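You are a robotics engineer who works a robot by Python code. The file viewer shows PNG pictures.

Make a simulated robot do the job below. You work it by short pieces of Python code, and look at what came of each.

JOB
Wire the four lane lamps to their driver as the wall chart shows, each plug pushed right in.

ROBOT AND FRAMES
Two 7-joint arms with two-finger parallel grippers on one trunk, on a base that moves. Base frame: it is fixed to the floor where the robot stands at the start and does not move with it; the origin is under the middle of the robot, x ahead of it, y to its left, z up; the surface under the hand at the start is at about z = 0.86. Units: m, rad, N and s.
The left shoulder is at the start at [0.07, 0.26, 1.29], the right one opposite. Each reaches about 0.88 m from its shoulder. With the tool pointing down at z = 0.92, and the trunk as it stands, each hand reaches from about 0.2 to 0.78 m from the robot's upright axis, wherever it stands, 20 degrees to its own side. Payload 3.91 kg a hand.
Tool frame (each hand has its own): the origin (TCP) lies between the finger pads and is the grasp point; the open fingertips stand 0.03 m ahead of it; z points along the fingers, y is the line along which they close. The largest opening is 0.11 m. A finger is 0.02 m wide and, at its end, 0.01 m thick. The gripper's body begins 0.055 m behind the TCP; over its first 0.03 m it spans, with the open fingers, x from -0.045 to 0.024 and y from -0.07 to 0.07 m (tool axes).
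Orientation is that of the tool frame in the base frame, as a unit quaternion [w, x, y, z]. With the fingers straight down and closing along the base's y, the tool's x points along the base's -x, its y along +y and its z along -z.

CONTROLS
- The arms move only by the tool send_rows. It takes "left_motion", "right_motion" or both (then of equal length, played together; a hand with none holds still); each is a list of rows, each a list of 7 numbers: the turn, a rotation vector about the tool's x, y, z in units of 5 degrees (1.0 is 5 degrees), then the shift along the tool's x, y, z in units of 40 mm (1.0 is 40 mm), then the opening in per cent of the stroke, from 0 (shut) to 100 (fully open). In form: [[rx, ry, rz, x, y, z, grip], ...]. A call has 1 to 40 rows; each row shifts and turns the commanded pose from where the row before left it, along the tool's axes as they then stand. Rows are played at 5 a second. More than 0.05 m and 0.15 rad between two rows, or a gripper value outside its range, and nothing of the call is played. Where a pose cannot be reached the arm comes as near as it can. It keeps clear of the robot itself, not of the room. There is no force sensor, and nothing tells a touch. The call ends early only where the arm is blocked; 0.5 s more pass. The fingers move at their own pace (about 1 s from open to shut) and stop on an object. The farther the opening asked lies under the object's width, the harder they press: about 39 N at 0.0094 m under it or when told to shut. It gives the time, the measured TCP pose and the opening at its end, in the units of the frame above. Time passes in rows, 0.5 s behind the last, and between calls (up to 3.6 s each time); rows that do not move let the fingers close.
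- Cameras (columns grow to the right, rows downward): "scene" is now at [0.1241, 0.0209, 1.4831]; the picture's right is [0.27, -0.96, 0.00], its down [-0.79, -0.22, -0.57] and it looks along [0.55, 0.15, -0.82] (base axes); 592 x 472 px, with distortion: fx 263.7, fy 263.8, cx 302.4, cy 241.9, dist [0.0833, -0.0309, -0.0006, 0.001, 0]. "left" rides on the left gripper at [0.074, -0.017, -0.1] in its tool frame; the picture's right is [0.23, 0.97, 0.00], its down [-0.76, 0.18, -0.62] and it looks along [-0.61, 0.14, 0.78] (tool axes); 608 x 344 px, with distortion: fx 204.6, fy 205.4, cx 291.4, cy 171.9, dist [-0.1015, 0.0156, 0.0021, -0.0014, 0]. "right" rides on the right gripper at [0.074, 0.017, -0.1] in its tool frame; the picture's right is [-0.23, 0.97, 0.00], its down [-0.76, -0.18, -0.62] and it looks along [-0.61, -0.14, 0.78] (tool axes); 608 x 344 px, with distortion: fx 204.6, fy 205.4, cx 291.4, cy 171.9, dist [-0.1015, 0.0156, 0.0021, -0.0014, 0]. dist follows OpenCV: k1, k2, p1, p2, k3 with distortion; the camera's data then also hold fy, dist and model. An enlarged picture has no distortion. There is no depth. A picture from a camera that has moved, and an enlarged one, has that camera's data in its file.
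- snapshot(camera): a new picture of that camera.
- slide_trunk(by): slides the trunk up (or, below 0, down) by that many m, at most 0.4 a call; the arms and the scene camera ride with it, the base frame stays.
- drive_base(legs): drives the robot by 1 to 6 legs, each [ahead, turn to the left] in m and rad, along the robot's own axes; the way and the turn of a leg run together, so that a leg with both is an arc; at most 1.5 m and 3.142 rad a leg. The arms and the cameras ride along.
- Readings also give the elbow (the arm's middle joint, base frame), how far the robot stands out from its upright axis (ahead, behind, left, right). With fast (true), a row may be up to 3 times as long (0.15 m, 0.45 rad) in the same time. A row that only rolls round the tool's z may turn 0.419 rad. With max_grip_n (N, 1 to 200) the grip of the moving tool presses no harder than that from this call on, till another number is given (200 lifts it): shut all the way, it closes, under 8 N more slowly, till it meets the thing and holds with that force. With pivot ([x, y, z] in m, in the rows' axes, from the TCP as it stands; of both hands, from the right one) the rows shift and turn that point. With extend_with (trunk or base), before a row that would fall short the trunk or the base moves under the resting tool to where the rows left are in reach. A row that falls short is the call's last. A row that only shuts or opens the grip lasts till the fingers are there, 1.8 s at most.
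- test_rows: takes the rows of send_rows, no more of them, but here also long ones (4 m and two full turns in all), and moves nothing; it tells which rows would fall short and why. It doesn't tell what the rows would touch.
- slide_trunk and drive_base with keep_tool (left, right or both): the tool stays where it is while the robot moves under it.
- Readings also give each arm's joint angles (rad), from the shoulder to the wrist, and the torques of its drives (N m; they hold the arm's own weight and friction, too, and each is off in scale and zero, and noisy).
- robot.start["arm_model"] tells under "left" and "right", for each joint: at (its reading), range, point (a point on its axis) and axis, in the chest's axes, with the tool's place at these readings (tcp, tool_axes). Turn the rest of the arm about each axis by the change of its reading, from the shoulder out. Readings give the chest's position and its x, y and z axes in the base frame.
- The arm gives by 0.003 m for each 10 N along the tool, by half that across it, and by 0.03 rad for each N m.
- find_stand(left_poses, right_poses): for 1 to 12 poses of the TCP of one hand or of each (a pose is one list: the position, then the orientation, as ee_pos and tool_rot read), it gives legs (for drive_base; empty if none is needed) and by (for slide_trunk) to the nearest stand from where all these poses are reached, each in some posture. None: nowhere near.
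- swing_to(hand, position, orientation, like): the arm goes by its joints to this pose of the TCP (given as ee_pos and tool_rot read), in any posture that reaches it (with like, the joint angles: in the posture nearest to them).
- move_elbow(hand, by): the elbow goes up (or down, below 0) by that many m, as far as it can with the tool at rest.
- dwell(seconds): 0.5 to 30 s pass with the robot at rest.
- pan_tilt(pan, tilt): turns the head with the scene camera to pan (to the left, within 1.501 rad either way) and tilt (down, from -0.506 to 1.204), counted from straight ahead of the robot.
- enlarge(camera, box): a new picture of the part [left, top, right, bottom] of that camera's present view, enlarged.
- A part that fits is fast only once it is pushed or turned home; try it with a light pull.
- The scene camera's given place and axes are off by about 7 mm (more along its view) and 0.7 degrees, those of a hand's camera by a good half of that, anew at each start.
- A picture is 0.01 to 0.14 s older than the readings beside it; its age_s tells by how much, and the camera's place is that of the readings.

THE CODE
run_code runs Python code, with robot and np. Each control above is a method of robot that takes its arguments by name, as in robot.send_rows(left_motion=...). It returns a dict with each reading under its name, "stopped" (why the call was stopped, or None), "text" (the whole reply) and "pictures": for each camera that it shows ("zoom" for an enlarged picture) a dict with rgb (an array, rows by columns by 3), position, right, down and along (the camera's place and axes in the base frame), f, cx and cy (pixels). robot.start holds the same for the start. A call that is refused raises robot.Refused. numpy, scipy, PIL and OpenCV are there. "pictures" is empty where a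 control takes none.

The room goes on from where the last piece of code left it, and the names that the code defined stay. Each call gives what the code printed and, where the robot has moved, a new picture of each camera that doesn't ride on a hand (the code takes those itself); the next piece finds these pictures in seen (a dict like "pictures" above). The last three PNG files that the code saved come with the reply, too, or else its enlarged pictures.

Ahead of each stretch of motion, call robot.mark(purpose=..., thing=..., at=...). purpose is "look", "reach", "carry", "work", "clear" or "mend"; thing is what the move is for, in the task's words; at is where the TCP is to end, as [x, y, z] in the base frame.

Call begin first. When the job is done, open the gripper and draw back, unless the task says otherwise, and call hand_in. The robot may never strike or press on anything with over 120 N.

Request:
begin()

```text
The code runs in /workdir/runs/start0.
time_s: 0.0
left_ee_pos: [0.3822, 0.4141, 1.1858]
left_tool_rot: [0.0, -0.001, 1.0, 0.0]
left_opening: 0.11
left_joint angles: [-0.358, 2.258, 0.452, 2.234, -1.145, 0.489, 2.623]
left_joint torques: [9.88, 10.79, 5.88, -3.2, -0.01, 0.03, 0.0]
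left_elbow: [0.1852, 0.5414, 1.5155]
right_ee_pos: [0.3125, 0.053, 1.168]
right_tool_rot: [-0.001, 0.0, 1.0, 0.0]
right_opening: 0.1103
right_joint angles: [2.162, -0.145, -1.595, 2.065, -1.169, 0.454, -2.417]
right_joint torques: [18.04, 3.81, 8.24, -2.22, -0.02, -0.06, 0.02]
right_elbow: [0.3766, -0.1742, 1.4949]
trunk travel left (down, up): [-0.8, 0.14]
robot x, y, heading: [0.0045, 0.003, 0.0]
stands out: [0.461, 0.284, 0.627, 0.324]
chest position: [0.0007, 0.0005, 1.2904]
chest axes: [[1.0, 0.0, -0.0001], [0.0, 1.0, -0.0002], [0.0001, 0.0002, 1.0]]
head pan, tilt: [0.272, 0.962]
at 0 s; pictures: scene
```

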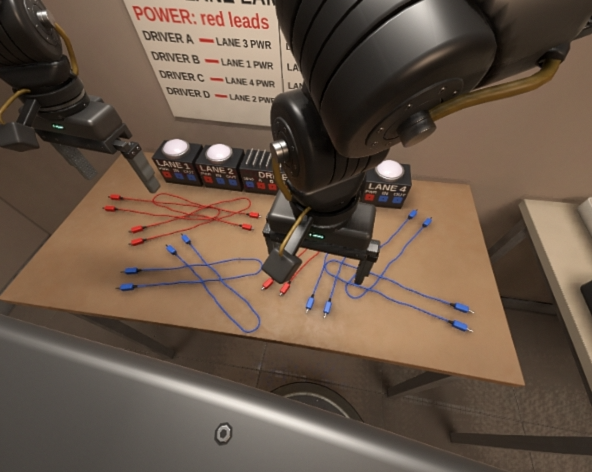

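```python
from PIL import Image
import cv2
def save(p,name,scale=1):
    im=Image.fromarray(p['rgb'].astype(np.uint8))
    if scale!=1: im=im.resize((im.width*scale,im.height*scale),Image.LANCZOS)
    im.save(name)
print(robot.start.keys())
print(robot.start['arm_model'])
s=robot.snapshot(camera='scene'); print(s['text']); p=s['pictures']['scene']; print({k:v for k,v in p.items() if k!='rgb'})
l=robot.snapshot(camera='left'); r=robot.snapshot(camera='right')
print({k:v for k,v in l['pictures']['left'].items() if k!='rgb'})
save(p,'s.png',2); save(l['pictures']['left'],'l.png',2); save(r['pictures']['right'],'r.png',2)
```

```text
dict_keys(['stopped', 'text', 'time_s', 'left_ee_pos', 'left_tool_rot', 'left_opening', 'left_joint angles', 'left_joint torques', 'left_elbow', 'right_ee_pos', 'right_tool_rot', 'right_opening', 'right_joint angles', 'right_joint torques', 'right_elbow', 'trunk travel left (down, up)', 'robot x, y, heading', 'stands out', 'chest position', 'chest axes', 'head pan, tilt', 'pictures', 'arm_model'])
{'left': {'at': [-0.35727, 2.25776, 0.45187, 2.23472, -1.14459, 0.48782, 2.62358], 'range': [[-1.15192, 2.96706], [-0.40143, 2.56563], [-2.56563, 2.56563], [0.03491, 2.51327], [-1.46608, 1.46608], [-2.00713, 2.00713], [-3.00197, 3.00197]], 'point': [[0.0698, 0.1875, 0.0001], [0.0698, 0.2598, 0.0001], [0.095, 0.3476, 0.0676], [0.1835, 0.5438, 0.2251], [0.3512, 0.3962, 0.155], [0.3828, 0.4142, 0.0865], [0.3828, 0.4142, 0.0315]], 'axis': [[0.0, -1.0, -0.0002], [0.9369, 0.0001, -0.3497], [-0.2218, -0.773, -0.5944], [0.1659, 0.5708, -0.8042], [-0.7668, -0.4381, -0.4691], [-0.496, 0.8683, -0.0001], [-0.0004, -0.0001, 1.0]], 'slides': [False, False, False, False, False, False, False], 'tcp': [0.3829, 0.4142, -0.1035], 'tool_axes': [[-1.0, -0.0009, -0.0004],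 [-0.0009, 1.0, 0.0001], [0.0004, 0.0001, -1.0]]}, 'right': {'at': [2.16246, -0.14504, -1.59575, 2.06403, -1.16902, 0.45396, -2.41658], 'range': [[-1.15192, 2.96706], [-0.40143, 2.56563], [-2.56563, 2.56563], [0.03491, 2.51327], [-1.46608, 1.46608], [-2.00713, 2.00713], [-3.00197, 3.00197]], 'point': [[0.0698, -0.1881, 0.0], [0.0698, -0.2605, 0.0], [0.1631, -0.2441, 0.0627], [0.3773, -0.1751, 0.2058], [0.2863, 0.0297, 0.1381], [0.3117, 0.0523, 0.0684], [0.3116, 0.0523, 0.0134]], 'axis': [[0.0, -1.0, -0.0002], [0.5579, 0.0002, -0.8299], [0.8212, 0.1444, 0.5521], [-0.5607, 0.0245, 0.8277], [0.6731, 0.5956, 0.4384], [-0.663, 0.7486, 0.0011], [-0.0009, 0.0007, -1.0]], 'slides': [False, False, False, False, False, False, False], 'tcp': [0.3115, 0.0524, -0.1216], 'tool_axes': [[-1.0, 0.0001, 0.0009], [0.0001, 1.0, 0.0007], [-0.0009, 0.0007, -1.0]]}}
taken
{'position': array([0.1241, 0.0209, 1.4831]), 'right': array([ 2.685e-01, -9.633e-01,  2.000e-04]), 'down': array([-0.7903, -0.2204, -0.5718]), 'along': array([ 0.5508,  0.1534, -0.8204]), 'f': 263.7, 'cx': 302.4, 'cy': 241.9, 'fy': 263.8, 'dist': array([ 0.0833, -0.0309, -0.0006,  0.001 ,  0.    ]), 'model': 'radial', 'age_s': 0.028}
{'position': array([0.3088, 0.3981, 1.2873]), 'right': array([-2.276e-01,  9.737e-01, -4.000e-04]), 'down': array([0.7612, 0.1782, 0.6235]), 'along': array([ 0.6072,  0.1416, -0.7818]), 'f': 204.6, 'cx': 291.4, 'cy': 171.9, 'fy': 205.4, 'dist': array([-0.1015,  0.0156,  0.0021, -0.0014,  0.    ]), 'model': 'radial', 'age_s': 0.041}
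at 0 s; pictures: s.png, l.png, r.png
```

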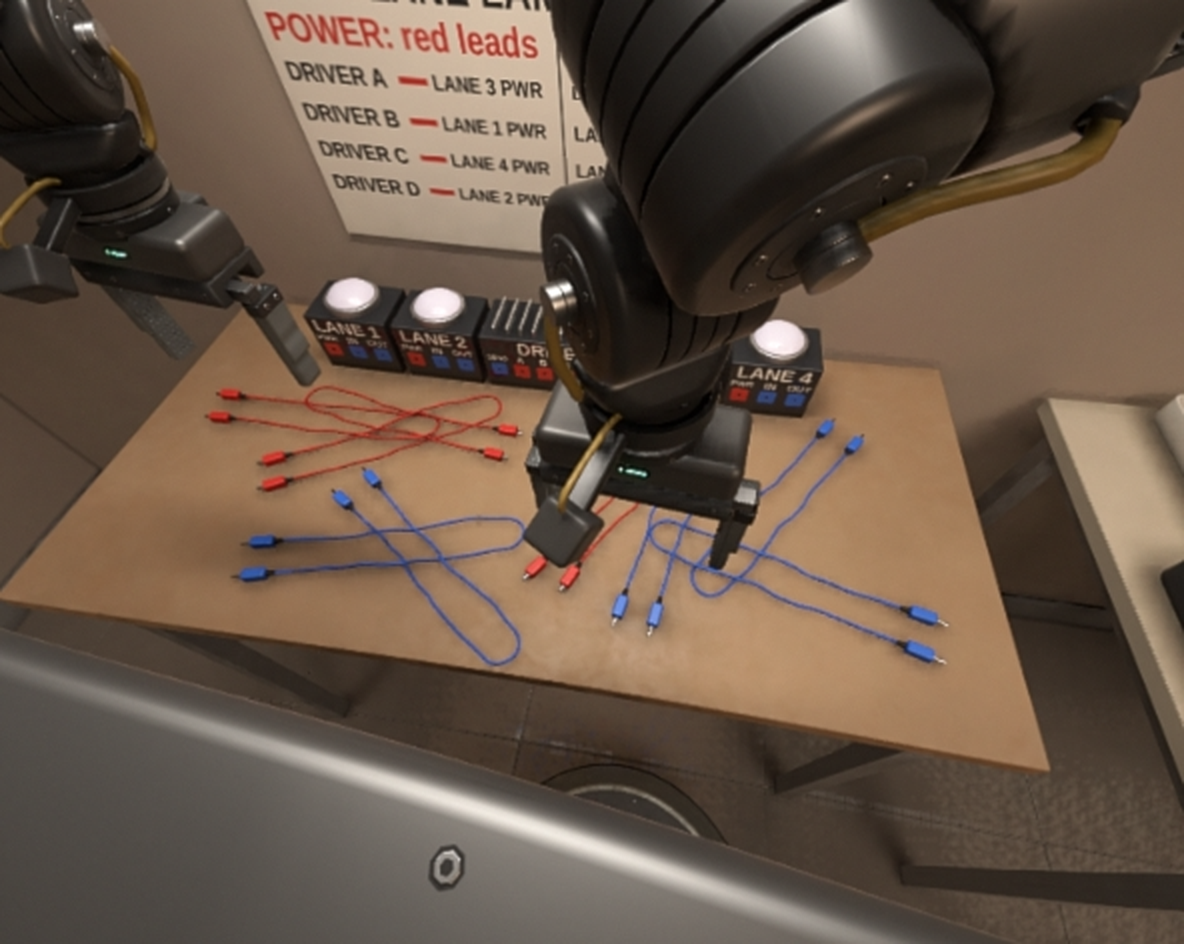

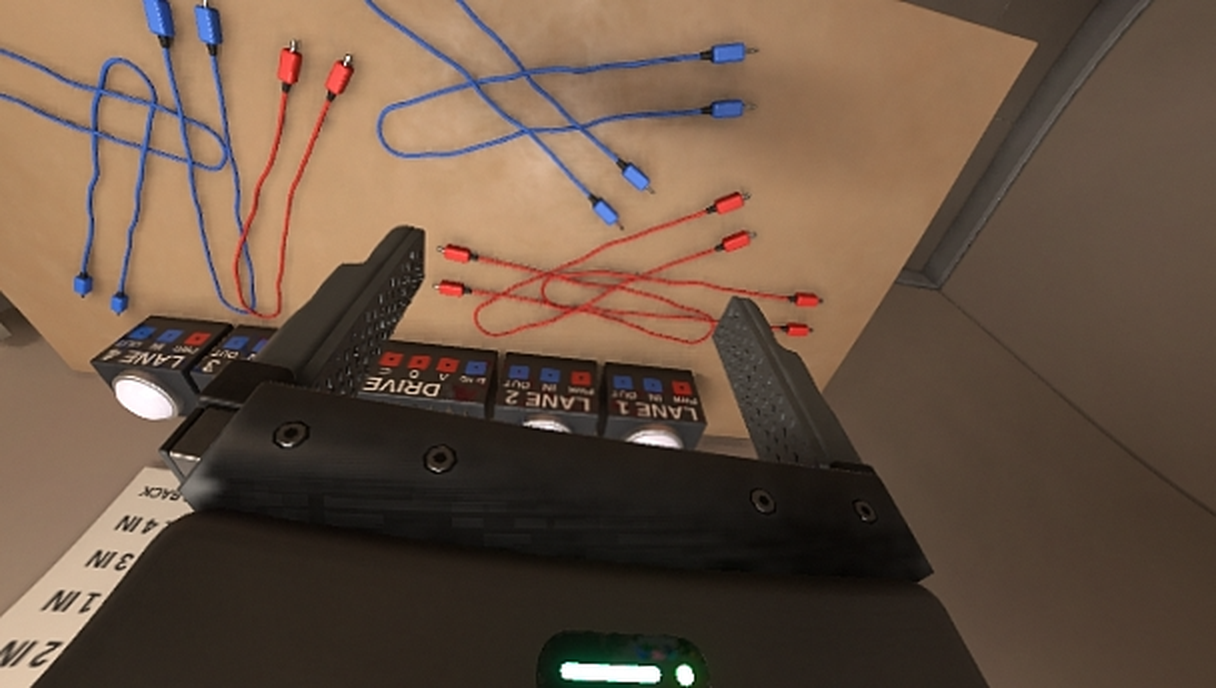

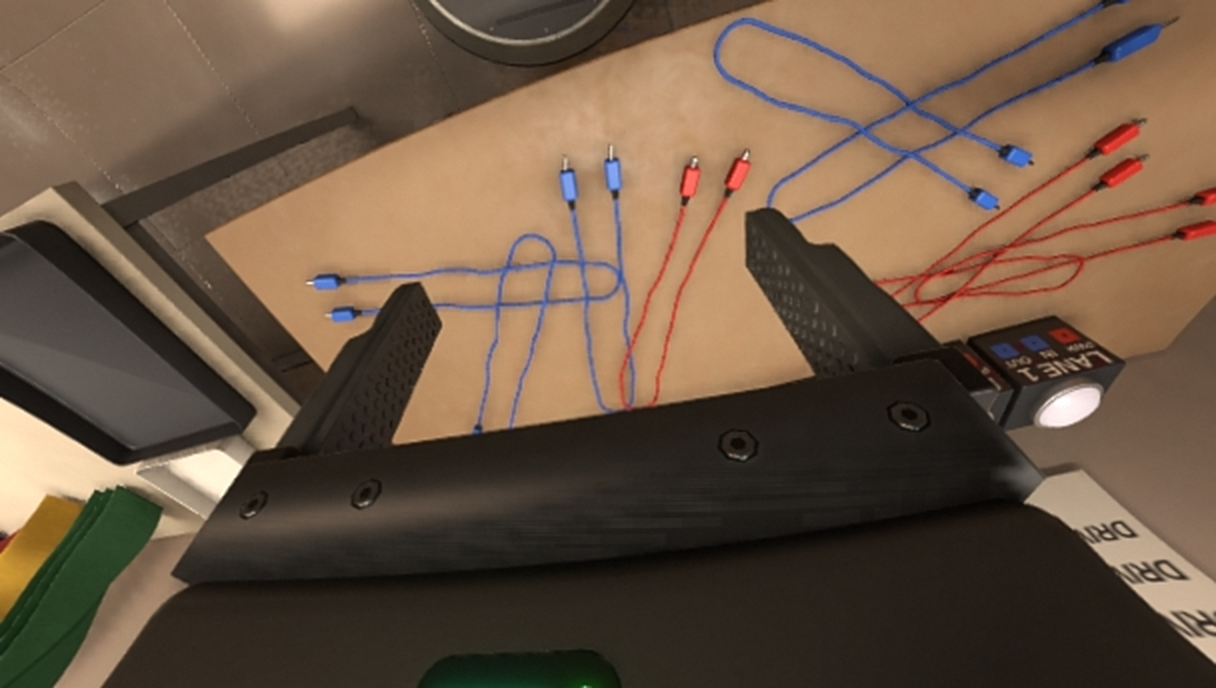

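```python
z=robot.enlarge(camera='scene',box=[140,125,300,205]); print(z['text']); save(z['pictures']['zoom'],'a.png'); print({k:v for k,v in z['pictures']['zoom'].items() if k!='rgb'}, z['pictures']['zoom']['rgb'].shape)
z=robot.enlarge(camera='left',box=[0,200,130,344]); save(z['pictures']['zoom'],'b.png')
z=robot.enlarge(camera='right',box=[260,60,400,130]); save(z['pictures']['zoom'],'c.png')
```

```text
3.80 times; it has an f, cx and cy of its own
{'position': array([0.1241, 0.0209, 1.4831]), 'right': array([ 2.685e-01, -9.633e-01,  2.000e-04]), 'down': array([-0.7903, -0.2204, -0.5718]), 'along': array([ 0.5508,  0.1534, -0.8204]), 'f': 1000.9, 'cx': 600.9, 'cy': 524.4, 'age_s': 0.028} (476, 592, 3)
at 0 s; pictures: a.png, b.png, c.png
```

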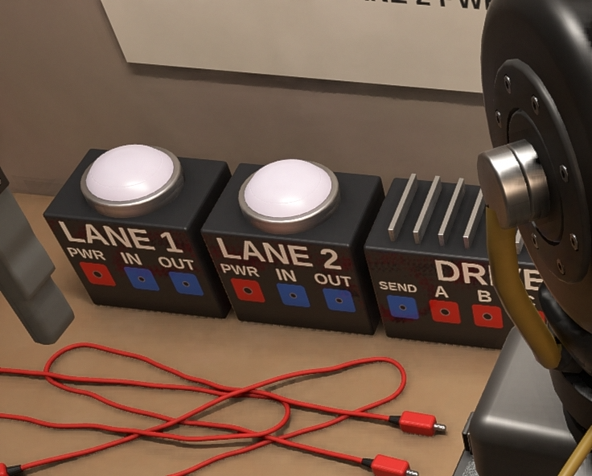

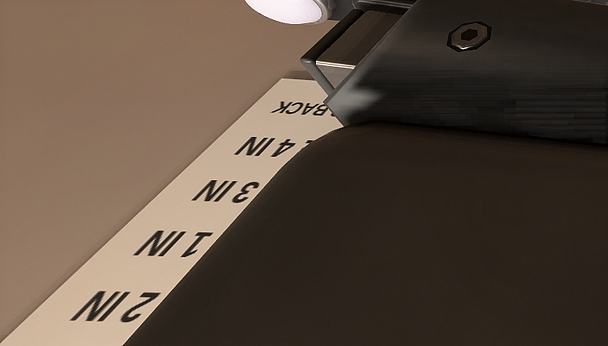

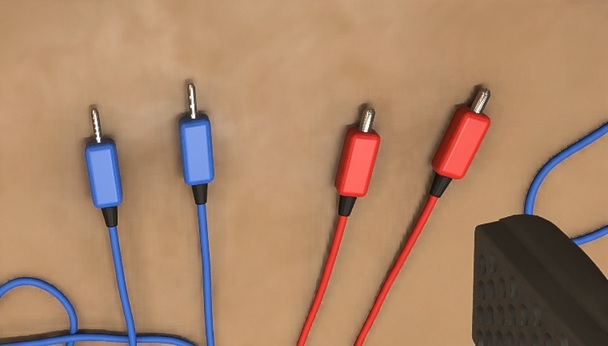

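```python
from scipy.spatial.transform import Rotation as Rot, Slerp
np.set_printoptions(precision=4,suppress=True,linewidth=160)
def q2R(q): q=np.array(q,float); return Rot.from_quat([q[1],q[2],q[3],q[0]]).as_matrix()
def R2q(R): q=Rot.from_matrix(R).as_quat(); return [float(q[3]),float(q[0]),float(q[1]),float(q[2])]
def ray(p,u,v):
    f=p['f']; fy=p.get('fy',f)
    if 'dist' in p and p['dist'] is not None:
        K=np.array([[f,0,p['cx']],[0,fy,p['cy']],[0,0,1]])
        x,y=cv2.undistortPointsIter(np.array([[[u,v]]],float),K,np.array(p['dist'],float),None,None,(3,100,1e-9))[0,0]
    else: x=(u-p['cx'])/f; y=(v-p['cy'])/fy
    d=x*np.array(p['right'])+y*np.array(p['down'])+np.array(p['along'])
    return np.array(p['position'],float),d/np.linalg.norm(d)
def onz(p,u,v,z):
    o,d=ray(p,u,v); return o+d*(z-o[2])/d[2]
def onplane(p,u,v,P0,n):
    o,d=ray(p,u,v); return o+d*np.dot(np.array(P0)-o,n)/np.dot(d,n)
def proj(p,X):
    X=np.array(X,float)-np.array(p['position']); x=X@np.array(p['right']);y=X@np.array(p['down']);z=X@np.array(p['along'])
    x=x/z;y=y/z
    if 'dist' in p and p['dist'] is not None:
        k1,k2,p1,p2,k3=p['dist']; r2=x*x+y*y; c=1+k1*r2+k2*r2*r2+k3*r2**3
        x,y=x*c+2*p1*x*y+p2*(r2+2*x*x), y*c+p1*(r2+2*y*y)+2*p2*x*y
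    return np.stack([p['f']*x+p['cx'],p.get('fy',p['f'])*y+p['cy']],-1)
def tri(rays):
    A=np.zeros((3,3));b=np.zeros(3)
    for o,d in rays:
        M=np.eye(3)-np.outer(d,d);A+=M;b+=M@o
    X=np.linalg.solve(A,b)
    return X,[float(np.linalg.norm(np.cross(X-o,d))) for o,d in rays]
S0=s['pictures']['scene'];L0=l['pictures']['left'];R0=r['pictures']['right']
for nm,a,b,c in [('blueplug',(620,606),(206,24),(613,174)),('red1',(537,566),(339,77),(738,173)),('red2',(570,575),(290,65),(690,180)),('b',(372,478),(605,211),(985,198)),('L1pwr',(334,348),(682,387),(1064,335)),('L1out',(383,354),(624,382),(1003,351))]:
    rr=[ray(S0,a[0]/2-.25,a[1]/2-.25),ray(L0,b[0]/2-.25,b[1]/2-.25),ray(R0,c[0]/2-.25,c[1]/2-.25)]
    print(nm,tri(rr),tri(rr[1:]))
for uv in [(0,298),(524,385),(470,184),(122,150)]: print(onz(S0,*uv,0.86))
print(robot.test_rows(right_motion=[[0,0,0,0,-9,0,100]])['text'])
```

```text
blueplug (array([0.3572, 0.0723, 0.8748]), [0.007714002956115787, 0.0011093668357330447, 0.00682987031656816]) (array([0.3538, 0.0738, 0.8736]), [0.002998117447438792, 0.002998117447438789])
red1 (array([0.3813, 0.1884, 0.8732]), [0.008003243108227339, 0.0010514603558663819, 0.007336349669677282]) (array([0.3778, 0.1909, 0.8736]), [0.0032941503347203166, 0.0032941503347201843])
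red2 (array([0.3792, 0.1433, 0.8734]), [0.008654193565828137, 0.00152705853681302, 0.007319923810242593]) (array([0.3755, 0.1451, 0.8721]), [0.0030193196298774444, 0.0030193196298773355])
b (array([0.4502, 0.4535, 0.8772]), [0.004964022453576869, 0.0018829769377177717, 0.005884636349318734]) (array([0.4479, 0.4548, 0.8783]), [0.0035505496896037414, 0.003550549689603531])
L1pwr (array([0.6398, 0.6066, 0.9114]), [0.0034091352425412677, 0.0003375558160987161, 0.0036395453991726365]) (array([0.6374, 0.6059, 0.9116]), [0.0019077129951764963, 0.0019077129951765315])
L1out (array([0.6532, 0.5325, 0.9067]), [0.0034937442610993917, 0.0005496622438993557, 0.0031344593284566577]) (array([0.6507, 0.532 , 0.9068]), [0.0013536612996647155, 0.0013536612996646947])
[0.1893 0.7918 0.86  ]
[ 0.3235 -0.3867  0.86  ]
[ 0.9126 -0.3296  0.86  ]
[0.7576 0.878  0.86  ]
right hand would fall short: row 1 (row 1: joint 3, 4 at its end (1 is at the shoulder); short by 0.17 m and 0.0 rad; the last pose is in reach with the trunk moved by -0.15 m; with extend_with the robot looks for a place from which the rows are in reach)
at 0 s; pictures: scene
```

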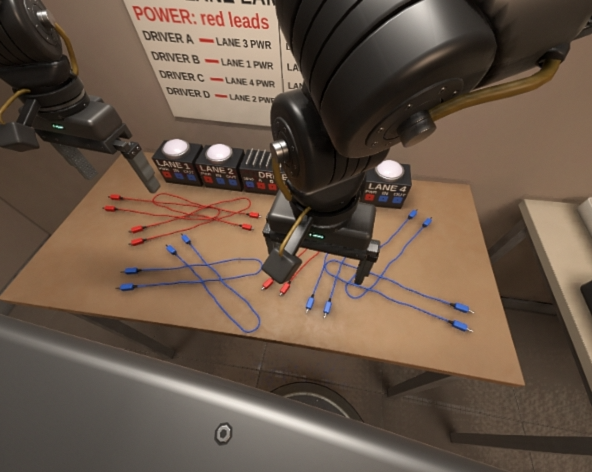

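```python
z=robot.enlarge(camera='scene',box=[180,330,480,472]); save(z['pictures']['zoom'],'a.png')
z=robot.enlarge(camera='right',box=[120,0,400,120]); save(z['pictures']['zoom'],'b.png')
for zz in (0,0.2,0.3,0.4):
    print(zz,onz(S0,310,384,zz),onz(S0,360,419,zz),onz(S0,270,392,zz),onz(R0,262,32,zz))
AM=robot.start['arm_model']
def fk(h,q,full=False):
    m=AM[h]; R=np.eye(3); t=np.zeros(3); pts=[];axs=[]
    for i in range(7):
        a=np.array(m['axis'][i]);a=a/np.linalg.norm(a);p=np.array(m['point'][i])
        pts.append(R@p+t);axs.append(R@a)
        Ri=Rot.from_rotvec(a*(q[i]-m['at'][i])).as_matrix()
        t=R@(p-Ri@p)+t; R=R@Ri
    P=R@np.array(m['tcp'])+t; T=R@np.array(m['tool_axes']).T
    return (P,T,np.array(pts),np.array(axs)) if full else (P,T)
for h in ('left','right'):
    P,T,pts,axs=fk(h,np.zeros(7),True);print(h,P,T,pts,axs,sep='\n')
```

```text
0 [0.3103 0.0342 0.    ] [ 0.2399 -0.2198  0.    ] [0.2266 0.2121 0.    ] [ 0.261  -0.0923  0.    ]
0.2 [0.2852 0.0324 0.2   ] [ 0.2243 -0.1873  0.2   ] [0.2128 0.1863 0.2   ] [ 0.2573 -0.0665  0.2   ]
0.3 [0.2727 0.0315 0.3   ] [ 0.2165 -0.1711  0.3   ] [0.2059 0.1734 0.3   ] [ 0.2555 -0.0535  0.3   ]
0.4 [0.2601 0.0306 0.4   ] [ 0.2087 -0.1549  0.4   ] [0.1989 0.1605 0.4   ] [ 0.2536 -0.0406  0.4   ]
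left
[ 0.0699  0.2601 -0.878 ]
[[-1.      0.      0.0002]
 [ 0.      1.      0.0003]
 [-0.0002  0.0003 -1.    ]]
[[ 0.0698  0.1875  0.0001]
 [ 0.0698  0.2598  0.0001]
 [ 0.0698  0.2598 -0.1135]
 [ 0.1008  0.2599 -0.3784]
 [ 0.0698  0.26   -0.6105]
 [ 0.0698  0.2601 -0.688 ]
 [ 0.0698  0.2601 -0.743 ]]
[[ 0.     -1.     -0.0002]
 [ 1.      0.      0.    ]
 [-0.0001 -0.0003  1.    ]
 [ 0.0001 -1.     -0.0003]
 [ 1.      0.0001  0.0001]
 [ 0.0001 -1.     -0.0003]
 [-0.0002 -0.0003  1.    ]]
right
[ 0.0701 -0.2603 -0.8781]
[[-1.     -0.      0.0003]
 [-0.      1.      0.0003]
 [-0.0003  0.0003 -1.    ]]
[[ 0.0698 -0.1881  0.    ]
 [ 0.0698 -0.2605 -0.    ]
 [ 0.0698 -0.2605 -0.1136]
 [ 0.101  -0.2605 -0.3785]
 [ 0.07   -0.2604 -0.6105]
 [ 0.07   -0.2604 -0.6881]
 [ 0.0701 -0.2604 -0.7431]]
[[ 0.     -1.     -0.0002]
 [-1.      0.     -0.0002]
 [ 0.0002  0.0002 -1.    ]
 [-0.     -1.     -0.0002]
 [-1.     -0.     -0.0003]
 [-0.0001 -1.     -0.0003]
 [ 0.0003  0.0003 -1.    ]]
at 0 s; pictures: a.png, b.png
```

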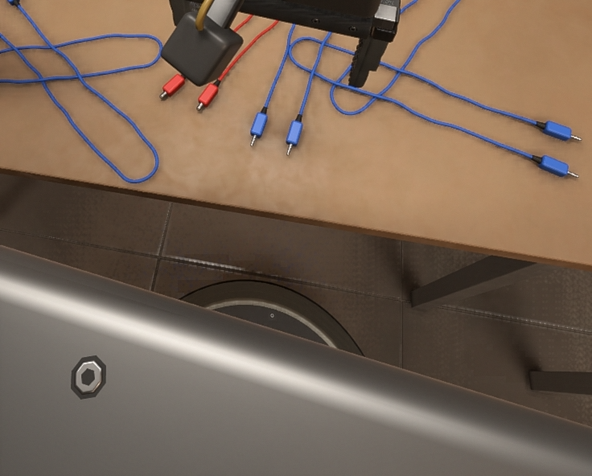

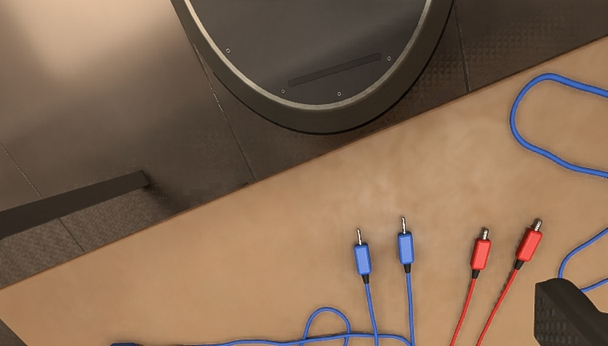

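```python
import time
Z0={}
for h in ('left','right'):
    P,T,pts,axs=fk(h,np.zeros(7),True); Z0[h]=(P,T,pts,axs/np.linalg.norm(axs,axis=1)[:,None])
LIM=np.array(AM['left']['range'])
def rod(a,t):
    K=np.array([[0,-a[2],a[1]],[a[2],0,-a[0]],[-a[1],a[0],0]]); return np.eye(3)+np.sin(t)*K+(1-np.cos(t))*K@K
def fk2(h,q):
    P0,T0,p0,a0=Z0[h]; R=np.eye(3);t=np.zeros(3);pts=np.zeros((7,3));axs=np.zeros((7,3))
    for i in range(7):
        pts[i]=R@p0[i]+t;axs[i]=R@a0[i];Ri=rod(a0[i],q[i]);t=R@(p0[i]-Ri@p0[i])+t;R=R@Ri
    return R@P0+t,R@T0,pts,axs
def logR(R):
    return cv2.Rodrigues(R)[0][:,0]
def ik(h,P,T,q0,it=60,center=0.0):
    q=np.array(q0,float)
    for k in range(it):
        p,t,pts,axs=fk2(h,q); e=np.r_[P-p,0.3*logR(T@t.T)]
        if np.linalg.norm(e)<2e-4 and (center==0 or k>it-10): break
        J=np.vstack([np.cross(axs,p-pts).T,0.3*axs.T])
        free=np.ones(7,bool)
        for _ in range(3):
            Jf=J*free; dq=Jf.T@np.linalg.solve(Jf@Jf.T+1e-4*np.eye(6),e)
            bad=((q<=LIM[:,0]+1e-6)&(dq<0))|((q>=LIM[:,1]-1e-6)&(dq>0))
            if not bad.any(): break
            free&=~bad
        if center and k<=it-10:
            lo=q-LIM[:,0]+0.05;hi=LIM[:,1]-q+0.05
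            g=np.clip(0.02*(1/lo**2-1/hi**2),-0.15,0.15)*center
            N=np.eye(7)-np.linalg.pinv(J)@J; dq=dq+N@g
        m=np.abs(dq).max()
        if m>0.4:dq*=0.4/m
        q=np.clip(q+dq,LIM[:,0],LIM[:,1])
    p,t,pts,axs=fk2(h,q); e=np.r_[P-p,0.3*logR(T@t.T)]
    return q,np.linalg.norm(e),pts
def marg(q): return np.minimum(q-LIM[:,0],LIM[:,1]-q).min()
def Rtool(yaw,tilt):
    # yaw: heading of plug (deg), tilt: fingers leaning towards plug heading (deg)
    return Rot.from_euler('z',yaw,degrees=True).as_matrix()@Rot.from_euler('y',-tilt,degrees=True).as_matrix()@np.diag([-1.,1,-1])
print(Rtool(0,30))
# plug list from scene picture (2x px): body centre, pin tip
plugs={'R1a':((231,394),(215,392)),'R1b':((219,416),(203,415)),'R2a':((273,458),(255,462)),'R2b':((273,483),(255,489)),'R3a':((508,430),(523,433)),'R3b':((493,454),(509,457)),
'R4a':((535,567),(524,578)),'R4b':((570,575),(561,589)),'B1a':((372,478),(362,466)),'B1b':((343,499),(331,488)),'B2a':((262,541),(240,543)),'B2b':((254,574),(230,576)),
'B3a':((620,606),(614,625)),'B3b':((655,615),(650,635)),'B4a':((826,428),(834,417)),'B4b':((855,443),(864,432)),'B5a':((922,615),(948,625)),'B5b':((920,651),(946,662))}
PL={}
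for k,(a,b) in plugs.items():
    A=onz(S0,a[0]/2-.25,a[1]/2-.25,0.873);B=onz(S0,b[0]/2-.25,b[1]/2-.25,0.873);d=B-A
    PL[k]=(A,np.degrees(np.arctan2(d[1],d[0])));print(k,A,round(PL[k][1]),np.linalg.norm(d).round(3))
for k,a in {'L1p':(334,348),'L1o':(383,354),'L2p':(417,359),'L2o':(467,364),'send':(500,368),'A':(523,371),'B':(545,373),'L4p':(739,394),'L4i':(767,397),'L4o':(795,400)}.items():
    print(k,onz(S0,a[0]/2-.25,a[1]/2-.25,0.909))
t=time.time();print(ik('left',np.array([.6,.5,-.36]),Rtool(10,30),AM['left']['at'],center=1),time.time()-t)
```

```text
[[-0.866  0.     0.5  ]
 [ 0.     1.     0.   ]
 [-0.5    0.    -0.866]]
R1a [0.5417 0.7372 0.873 ] 97 0.025
R1b [0.498  0.7246 0.873 ] 101 0.024
R2a [0.4504 0.6026 0.873 ] 124 0.023
R2b [0.4127 0.5764 0.873 ] 132 0.022
R3a [0.5906 0.3037 0.873 ] -89 0.024
R3b [0.5416 0.3078 0.873 ] -87 0.024
R4a [0.3867 0.1865 0.873 ] 156 0.02
R4b [0.388  0.1404 0.873 ] 167 0.021
B1a [0.4561 0.453  0.873 ] 58 0.028
B1b [0.4143 0.4722 0.873 ] 65 0.028
B2a [0.3305 0.5342 0.873 ] 112 0.026
B2b [0.2883 0.5147 0.873 ] 110 0.027
B3a [0.3656 0.0697 0.873 ] 178 0.025
B3b [0.366  0.0265 0.873 ] 179 0.025
B4a [ 0.7215 -0.156   0.873 ] -22 0.028
B4b [ 0.7027 -0.1971  0.873 ] -26 0.028
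B5a [ 0.4533 -0.2729  0.873 ] -99 0.027
B5b [ 0.4082 -0.268   0.873 ] -100 0.026
L1p [0.6464 0.6101 0.909 ]
L1o [0.6557 0.5315 0.909 ]
L2p [0.6603 0.4763 0.909 ]
L2o [0.6718 0.3976 0.909 ]
send [0.6777 0.3452 0.909 ]
A [0.6814 0.3086 0.909 ]
B [0.6865 0.2745 0.909 ]
L4p [ 0.7213 -0.0199  0.909 ]
L4i [ 0.7258 -0.0603  0.909 ]
L4o [ 0.7301 -0.1     0.909 ]
(array([-1.1519,  2.3186,  0.3084,  1.627 , -0.2981, -0.1887,  2.4938]), np.float64(0.02965904523103606), array([[ 0.0698,  0.1875,  0.0001],
       [ 0.0698,  0.2598,  0.0001],
       [ 0.1404,  0.3431,  0.0315],
       [ 0.3232,  0.5309,  0.0807],
       [ 0.4724,  0.4958, -0.0964],
       [ 0.5018,  0.4922, -0.168 ],
       [ 0.529 ,  0.4972, -0.2156]])) 0.10736799240112305
at 0 s; pictures: none, as the robot has not moved
```

```python
rng=np.random.default_rng(0)
YAW=6.7
nrm=np.array([np.cos(np.radians(YAW)),np.sin(np.radians(YAW)),0]);lat=np.array([-nrm[1],nrm[0],0])
SK={'L1p':0.610,'L1i':0.571,'L1o':0.5315,'L2p':0.476,'L2i':.437,'L2o':0.3976,'send':0.345,'A':0.3086,'B':0.2745,'C':0.24,'D':0.205,'back':0.168,'L3p':0.114,'L3i':.075,'L3o':.035,'L4p':-0.02,'L4i':-0.06,'L4o':-0.10}
SK={k:np.array([0.643+(0.61-y)*0.118,y,0.909]) for k,y in SK.items()}
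def tcp_for(C,yaw,tilt,back=0.019):
    T=Rtool(yaw,tilt); return C-T[:,2]*back,T
def best_ik(h,P,T,base=(0,0,0),dz=0,n=8,seeds=()):
    Rb=Rot.from_euler('z',base[2],degrees=True).as_matrix()
    p=Rb.T@(P-np.array([base[0],base[1],1.2904+dz]));t=Rb.T@T
    out=[]
    for q0 in list(seeds)+[rng.uniform(LIM[:,0]*0.8+LIM[:,1]*0.2,LIM[:,0]*0.2+LIM[:,1]*0.8) for _ in range(n)]:
        q,e,pts=ik(h,p,t,q0,it=35,center=1)
        if e<1e-3: out.append((marg(q),q,pts[3]))
    out.sort(key=lambda x:-x[0]); return out
t=time.time()
for k in ['L1p','L2o','A','back','L3p','L4p','L4o']:
    for h in ('left','right'):
        P,T=tcp_for(SK[k]-nrm*0.016,YAW,30);o=best_ik(h,P,T,n=6)
        print(k,h,(round(o[0][0],2),o[0][1].round(2),o[0][2].round(2)) if o else None)
print(time.time()-t)
```

```text
L1p left (np.float64(0.69), array([ 1.2 ,  1.09, -1.46,  1.14, -0.78, -0.13,  1.67]), array([ 0.26,  0.58, -0.07]))
L1p right None
L2o left (np.float64(0.46), array([ 0.5 ,  0.06,  0.37,  1.56, -0.33, -1.54,  0.06]), array([ 0.28,  0.29, -0.32]))
L2o right None
A left (np.float64(0.48), array([ 1.34,  0.67, -1.64,  1.5 , -0.99, -0.56,  2.37]), array([ 0.38,  0.47, -0.07]))
A right None
back left (np.float64(0.37), array([ 0.6 , -0.03, -0.46,  1.41,  0.74, -1.51, -0.17]), array([ 0.31,  0.23, -0.3 ]))
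back right None
L3p left (np.float64(0.37), array([ 0.64, -0.04, -0.54,  1.36,  0.33, -1.51,  0.3 ]), array([ 0.32,  0.23, -0.29]))
L3p right (np.float64(0.08), array([ 1.13, -0.32, -1.05,  0.59, -0.78, -0.97,  1.64]), array([ 0.39, -0.12, -0.13]))
L4p left (np.float64(0.18), array([ 0.82, -0.22, -0.7 ,  0.98,  0.07, -1.4 ,  0.76]), array([ 0.35,  0.16, -0.23]))
L4p right (np.float64(0.38), array([ 0.94, -0.02, -0.72,  1.03, -0.9 , -1.19,  1.46]), array([ 0.39, -0.23, -0.21]))
L4o left None
L4o right (np.float64(0.43), array([ 1.25,  0.22, -1.4 ,  1.11, -1.04, -0.63,  2.08]), array([ 0.43, -0.31, -0.11]))
2.8349268436431885
at 0 s; pictures: none, as the robot has not moved
```

```python
za=robot.enlarge(camera='scene',box=[140,125,240,205])['pictures']['zoom']
zb=robot.enlarge(camera='left',box=[265,160,365,225])['pictures']['zoom']
zc=robot.enlarge(camera='right',box=[470,150,572,222])['pictures']['zoom']
save(za,'a.png',2);save(zb,'b.png',2);save(zc,'c.png',2)
def evalstand(h,base,dz,tilt,keysP,keysS):
    res={}
    seeds=[np.array([0.5,0.3,-0.3,1.6,0,-1.4,0.]),np.array([1.0,0.8,-1.2,1.6,-0.8,-0.6,0.]),np.array([0.,1.5,-0.5,2,-1,0,0.])]
    for k in keysP+keysS:
        if k in PL: P,T=tcp_for(PL[k][0],PL[k][1],tilt)
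        else: P,T=tcp_for(SK[k]-nrm*0.016,YAW,tilt)
        sd=[np.r_[s_[:6],j] for s_ in seeds for j in (-2,0,2)]
        o=[x for x in best_ik(h,P,T,base,dz,n=0,seeds=sd) if x[2][2]+1.29+dz>1.0]
        res[k]=(round(float(o[0][0]),2),round(float(o[0][1][6]),1)) if o else None
    return res
t=time.time()
for base,dz in [((0,0,-35),0),((0,0,-35),0.1),((0,0,-50),0.05)]:
    print(base,dz,evalstand('left',base,dz,15,['R1a','R2b','R3a','R4b','B1a','B2b','B3b','B4a','B5a'],['L1p','A','L4o']))
for base,dz in [((0.08,0,6.7),0.05)]:
    print(base,dz,evalstand('left',base,dz,15,['R1a','R2b','R3a','R4b','B1a','B2b','B3b'],['L1p','A','L3i']))
    print(base,dz,evalstand('right',base,dz,15,['R4b','B3b','B4a','B5a'],['C','back','L3o','L4o']))
print(time.time()-t)
```

```text
(0, 0, -35) 0 {'R1a': (0.61, 0.1), 'R2b': (0.68, -1.9), 'R3a': (0.73, 0.8), 'R4b': (0.13, 0.0), 'B1a': (0.07, -2.9), 'B2b': (0.33, -2.3), 'B3b': (0.19, 0.5), 'B4a': (0.39, 0.8), 'B5a': (0.48, 1.7), 'L1p': (0.76, 2.2), 'A': (0.42, 2.5), 'L4o': (0.16, 0.9)}
(0, 0, -35) 0.1 {'R1a': (0.19, -2.3), 'R2b': (0.94, -1.8), 'R3a': (0.91, 0.7), 'R4b': (0.42, -0.2), 'B1a': (0.38, 0.1), 'B2b': (0.56, -2.2), 'B3b': (0.46, 0.2), 'B4a': (0.59, 1.3), 'B5a': (0.5, 1.4), 'L1p': (0.72, 2.3), 'A': (0.64, 2.4), 'L4o': (0.5, 1.5)}
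(0, 0, -50) 0.05 {'R1a': None, 'R2b': (0.71, -1.5), 'R3a': (0.8, 0.9), 'R4b': (0.17, -0.2), 'B1a': (0.05, 2.9), 'B2b': (0.6, -2.2), 'B3b': (0.17, 0.4), 'B4a': (0.4, -0.3), 'B5a': (0.5, 1.8), 'L1p': (0.44, -1.5), 'A': (0.45, 2.6), 'L4o': (0.19, 0.9)}
(0.08, 0, 6.7) 0.05 {'R1a': (0.57, 0.7), 'R2b': (0.28, -1.9), 'R3a': (0.5, 0.7), 'R4b': (0.37, -0.2), 'B1a': (0.2, -2.8), 'B2b': (0.22, -2.0), 'B3b': (0.27, 0.2), 'L1p': (0.46, 1.6), 'A': (0.38, 2.4), 'L3i': (0.19, 1.0)}
(0.08, 0, 6.7) 0.05 {'R4b': (0.14, 0.5), 'B3b': (0.36, 0.4), 'B4a': (0.37, 1.5), 'B5a': (0.2, -1.3), 'C': None, 'back': (0.07, 1.5), 'L3o': (0.24, 0.4), 'L4o': (0.33, 2.5)}
16.39828634262085
at 0 s; pictures: a.png, b.png, c.png
```

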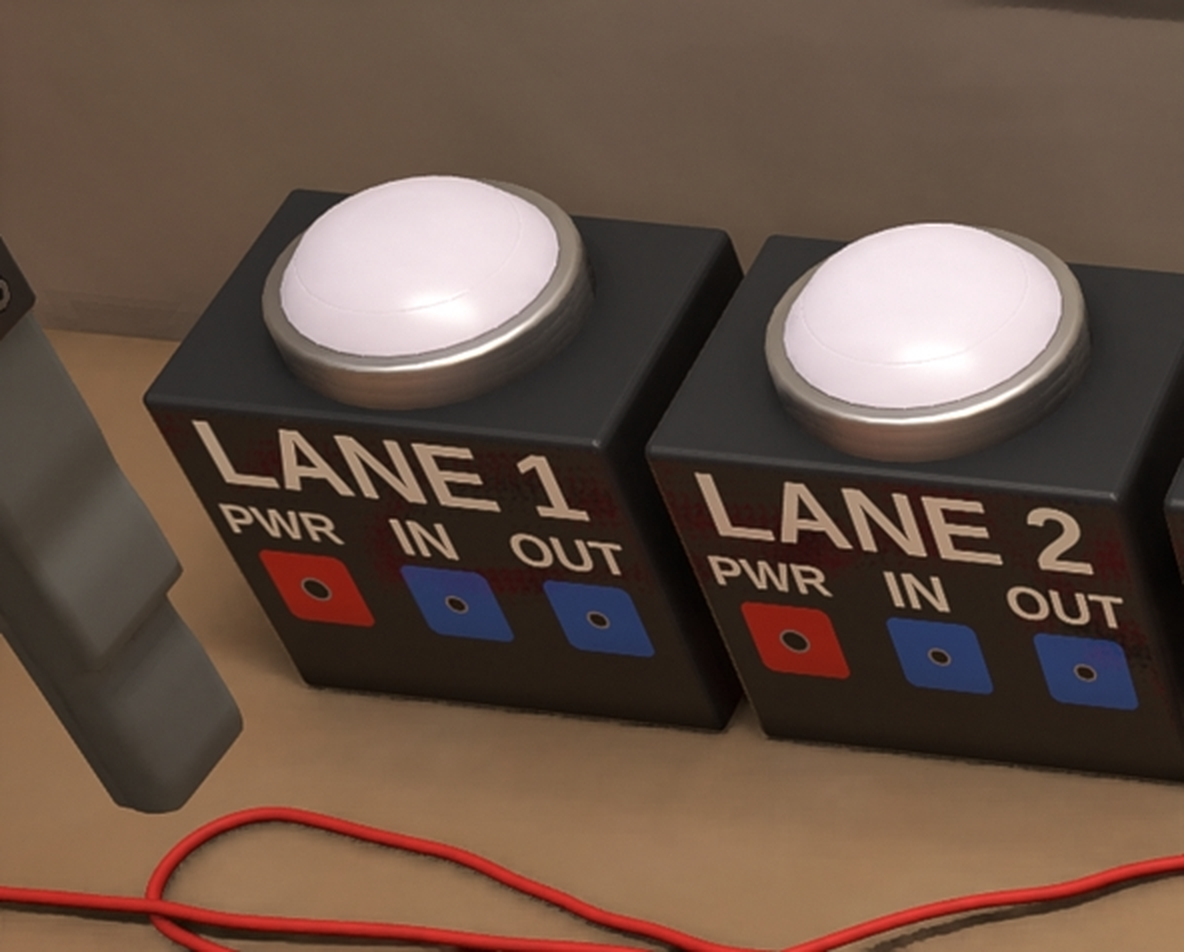

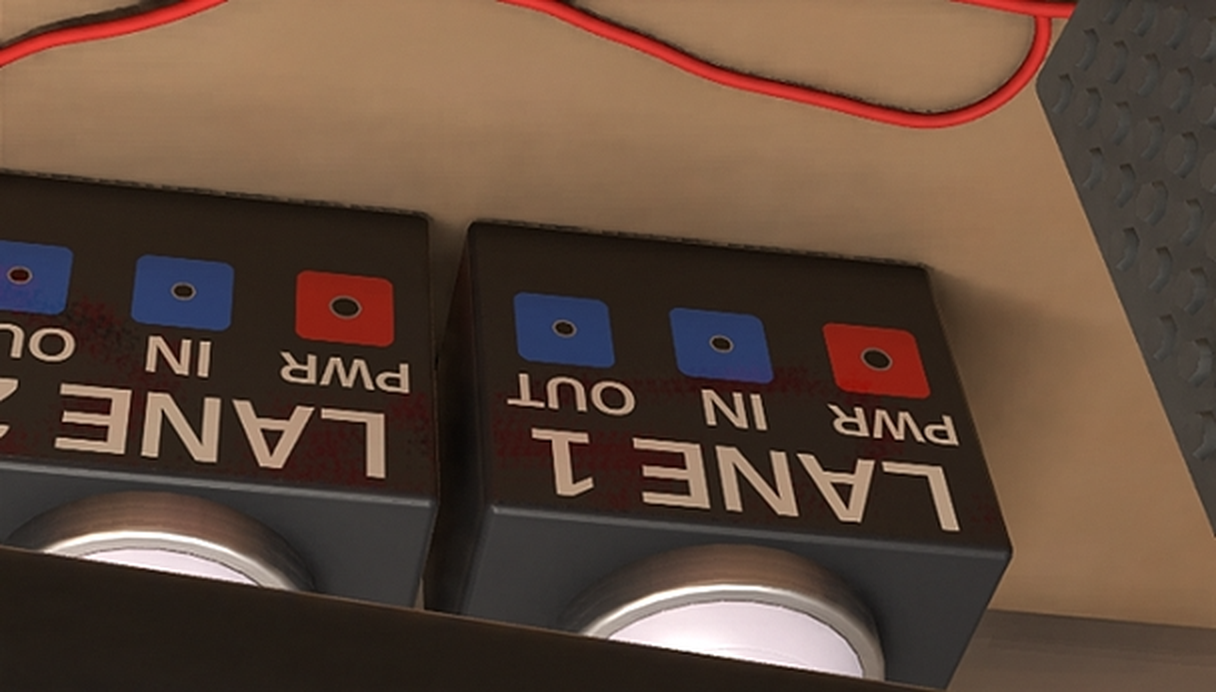

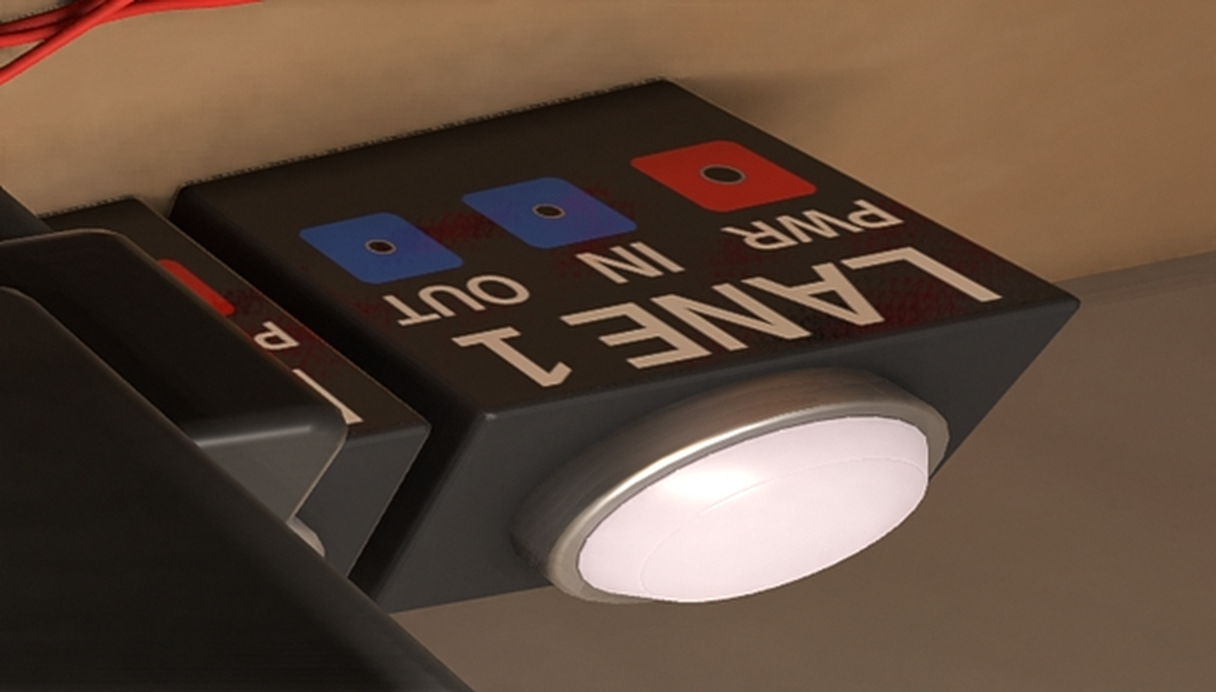

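```python
def h2(u): return (u[0]/2-.25,u[1]/2-.25)
F={'pwr':((316,588),(876,358),(723,175)),'in':((456,604),(721,344),(548,211)),'out':((598,620),(565,328),(379,246)),
'TL':((146,401),(1012,552),(1080,301)),'TR':((597,443),(494,509),(490,416)),'BL':((306,684),(926,267),(665,80)),'BR':((722,728),(472,224),(183,188)),'domefront':((392,360),(729,589),(775,415))}
for k,(a,b,c) in F.items():
    rr=[ray(za,*h2(a)),ray(zb,*h2(b)),ray(zc,*h2(c))]
    X,e=tri(rr);print(k,X,np.round(e,4),tri(rr[1:])[0])
```

```text
pwr [0.6401 0.607  0.9115] [0.0019 0.0014 0.0031] [0.6385 0.6067 0.9124]
in [0.6453 0.569  0.9104] [0.0021 0.0014 0.0033] [0.6433 0.5688 0.9113]
out [0.6505 0.5309 0.9091] [0.0025 0.001  0.0034] [0.6481 0.5307 0.9101]
TL [0.6385 0.6269 0.9696] [0.0015 0.0017 0.0025] [0.6374 0.6269 0.9703]
TR [0.6544 0.511  0.9677] [0.0023 0.0009 0.0031] [0.6519 0.5106 0.9687]
BL [0.6407 0.6291 0.872 ] [0.002  0.0016 0.0032] [0.6392 0.629  0.8729]
BR [0.6548 0.5104 0.8713] [0.0031 0.001  0.004 ] [0.6521 0.5102 0.8724]
domefront [0.6571 0.5655 0.9781] [0.0031 0.0007 0.0038] [0.6538 0.5646 0.9792]
at 0 s; pictures: none, as the robot has not moved
```

```python
for k in SK: SK[k]=SK[k]+np.array([-0.004,-0.003,0.0])
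def show(h,base,dz,tilt,keys,seed):
    for k in keys:
        if k in PL: P,T=tcp_for(PL[k][0],PL[k][1],tilt)
        else: P,T=tcp_for(SK[k]-nrm*0.016,YAW,tilt)
        o=best_ik(h,P,T,base,dz,n=0,seeds=[seed])
        print(' ',k,(round(float(o[0][0]),2),o[0][1].round(2),(o[0][2]+[0,0,1.29+dz]).round(2)) if o else None)
for dz,tilt in [(0.0,20),(0.06,20),(0.12,20)]:
    print(dz,tilt);show('left',(0,0,0),dz,tilt,['R1a','R2b','R3a','B1a','B2b','L1p','L2p','A','D','L3p','L3i'],np.array([0.4,0.4,0,1.6,-0.3,-1.2,0.5]))
save(robot.enlarge(camera='left',box=[230,110,370,180])['pictures']['zoom'],'a.png',2)
save(robot.enlarge(camera='scene',box=[140,170,240,240])['pictures']['zoom'],'b.png',2)
save(robot.enlarge(camera='left',box=[180,5,320,90])['pictures']['zoom'],'c.png',2)
```

```text
0.0 20
  R1a (0.56, array([ 0.75,  0.61,  0.18,  0.7 ,  0.17, -1.45,  0.97]), array([0.3 , 0.48, 1.09]))
  R2b None
  R3a (0.39, array([ 1.35,  0.68, -1.7 ,  1.21, -1.08,  0.23,  0.56]), array([0.37, 0.47, 1.22]))
  B1a (0.11, array([ 0.1 ,  0.33,  0.1 ,  1.98,  0.13, -1.9 ,  0.79]), array([0.14, 0.39, 0.94]))
  B2b None
  L1p (0.47, array([ 0.73,  0.41,  0.69,  1.02, -0.73, -1.54,  0.06]), array([0.31, 0.43, 1.05]))
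  L2p (0.32, array([ 0.64,  0.16,  0.56,  1.36, -0.56, -1.68,  0.09]), array([0.31, 0.33, 1.01]))
  A (0.3, array([ 0.58,  0.03,  0.14,  1.47, -0.31, -1.71,  0.27]), array([0.3 , 0.28, 0.99]))
  D (0.32, array([ 0.62, -0.02, -0.14,  1.41, -0.19, -1.69,  0.43]), array([0.31, 0.25, 1.  ]))
  L3p (0.31, array([ 0.7 , -0.09, -0.33,  1.26, -0.15, -1.64,  0.6 ]), array([0.33, 0.21, 1.02]))
  L3i (0.26, array([ 0.75, -0.14, -0.39,  1.17, -0.15, -1.6 ,  0.68]), array([0.34, 0.2 , 1.04]))
0.06 20
  R1a (0.29, array([ 0.86,  0.62,  0.09,  0.32,  0.01, -1.16,  1.15]), array([0.32, 0.48, 1.17]))
  R2b (0.04, array([ 0.21,  0.51,  0.07,  1.47,  0.48, -1.96,  1.62]), array([0.17, 0.45, 1.03]))
  R3a (0.23, array([ 1.08,  0.59, -1.28,  0.94, -1.24,  0.01,  0.26]), array([0.37, 0.45, 1.2 ]))
  B1a (0.29, array([ 0.05,  0.31,  0.08,  1.85,  0.14, -1.71,  0.81]), array([0.12, 0.38, 0.99]))
  B2b (0.05, array([-0.27,  0.5 ,  0.09,  2.03,  0.5 , -1.96,  1.46]), array([0.01, 0.44, 1.02]))
  L1p (0.69, array([ 0.67,  0.46,  0.55,  0.87, -0.69, -1.31,  0.1 ]), array([0.3 , 0.44, 1.11]))
  L2p (0.53, array([ 0.58,  0.23,  0.47,  1.21, -0.67, -1.48,  0.27]), array([0.29, 0.36, 1.06]))
  A (0.48, array([ 0.54,  0.08,  0.11,  1.34, -0.49, -1.53,  0.48]), array([0.29, 0.29, 1.04]))
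  D (0.42, array([ 0.58,  0.02, -0.17,  1.28, -0.31, -1.52,  0.58]), array([0.3 , 0.26, 1.05]))
  L3p (0.34, array([ 0.68, -0.06, -0.37,  1.12, -0.25, -1.47,  0.74]), array([0.33, 0.22, 1.07]))
  L3i (0.29, array([ 0.73, -0.11, -0.45,  1.02, -0.24, -1.43,  0.8 ]), array([0.34, 0.2 , 1.09]))
0.12 20
  R1a None
  R2b (0.23, array([ 0.23,  0.44,  0.06,  1.28,  0.58, -1.78,  1.52]), array([0.18, 0.42, 1.08]))
  R3a (0.15, array([ 0.85,  0.37, -0.37,  0.48, -1.32, -0.67, -0.38]), array([0.36, 0.39, 1.2 ]))
  B1a (0.48, array([ 0.02,  0.28,  0.05,  1.69,  0.15, -1.53,  0.83]), array([0.11, 0.37, 1.05]))
  B2b (0.23, array([-0.26,  0.42,  0.07,  1.87,  0.53, -1.77,  1.42]), array([0.01, 0.42, 1.07]))
  L1p (0.62, array([ 0.67,  0.49,  0.43,  0.65, -0.55, -1.09,  0.03]), array([0.3 , 0.45, 1.17]))
  L2p (0.71, array([ 0.54,  0.31,  0.3 ,  1.03, -0.64, -1.24,  0.37]), array([0.28, 0.38, 1.12]))
  A (0.55, array([ 0.52,  0.15, -0.03,  1.18, -0.49, -1.32,  0.59]), array([0.28, 0.32, 1.1 ]))
  D (0.46, array([ 0.58,  0.06, -0.26,  1.11, -0.32, -1.32,  0.66]), array([0.3 , 0.27, 1.11]))
  L3p (0.36, array([ 0.69, -0.04, -0.46,  0.93, -0.27, -1.27,  0.82]), array([0.33, 0.23, 1.14]))
  L3i (0.3, array([ 0.75, -0.1 , -0.54,  0.81, -0.25, -1.22,  0.88]), array([0.35, 0.2 , 1.15]))
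at 0 s; pictures: a.png, b.png, c.png
```

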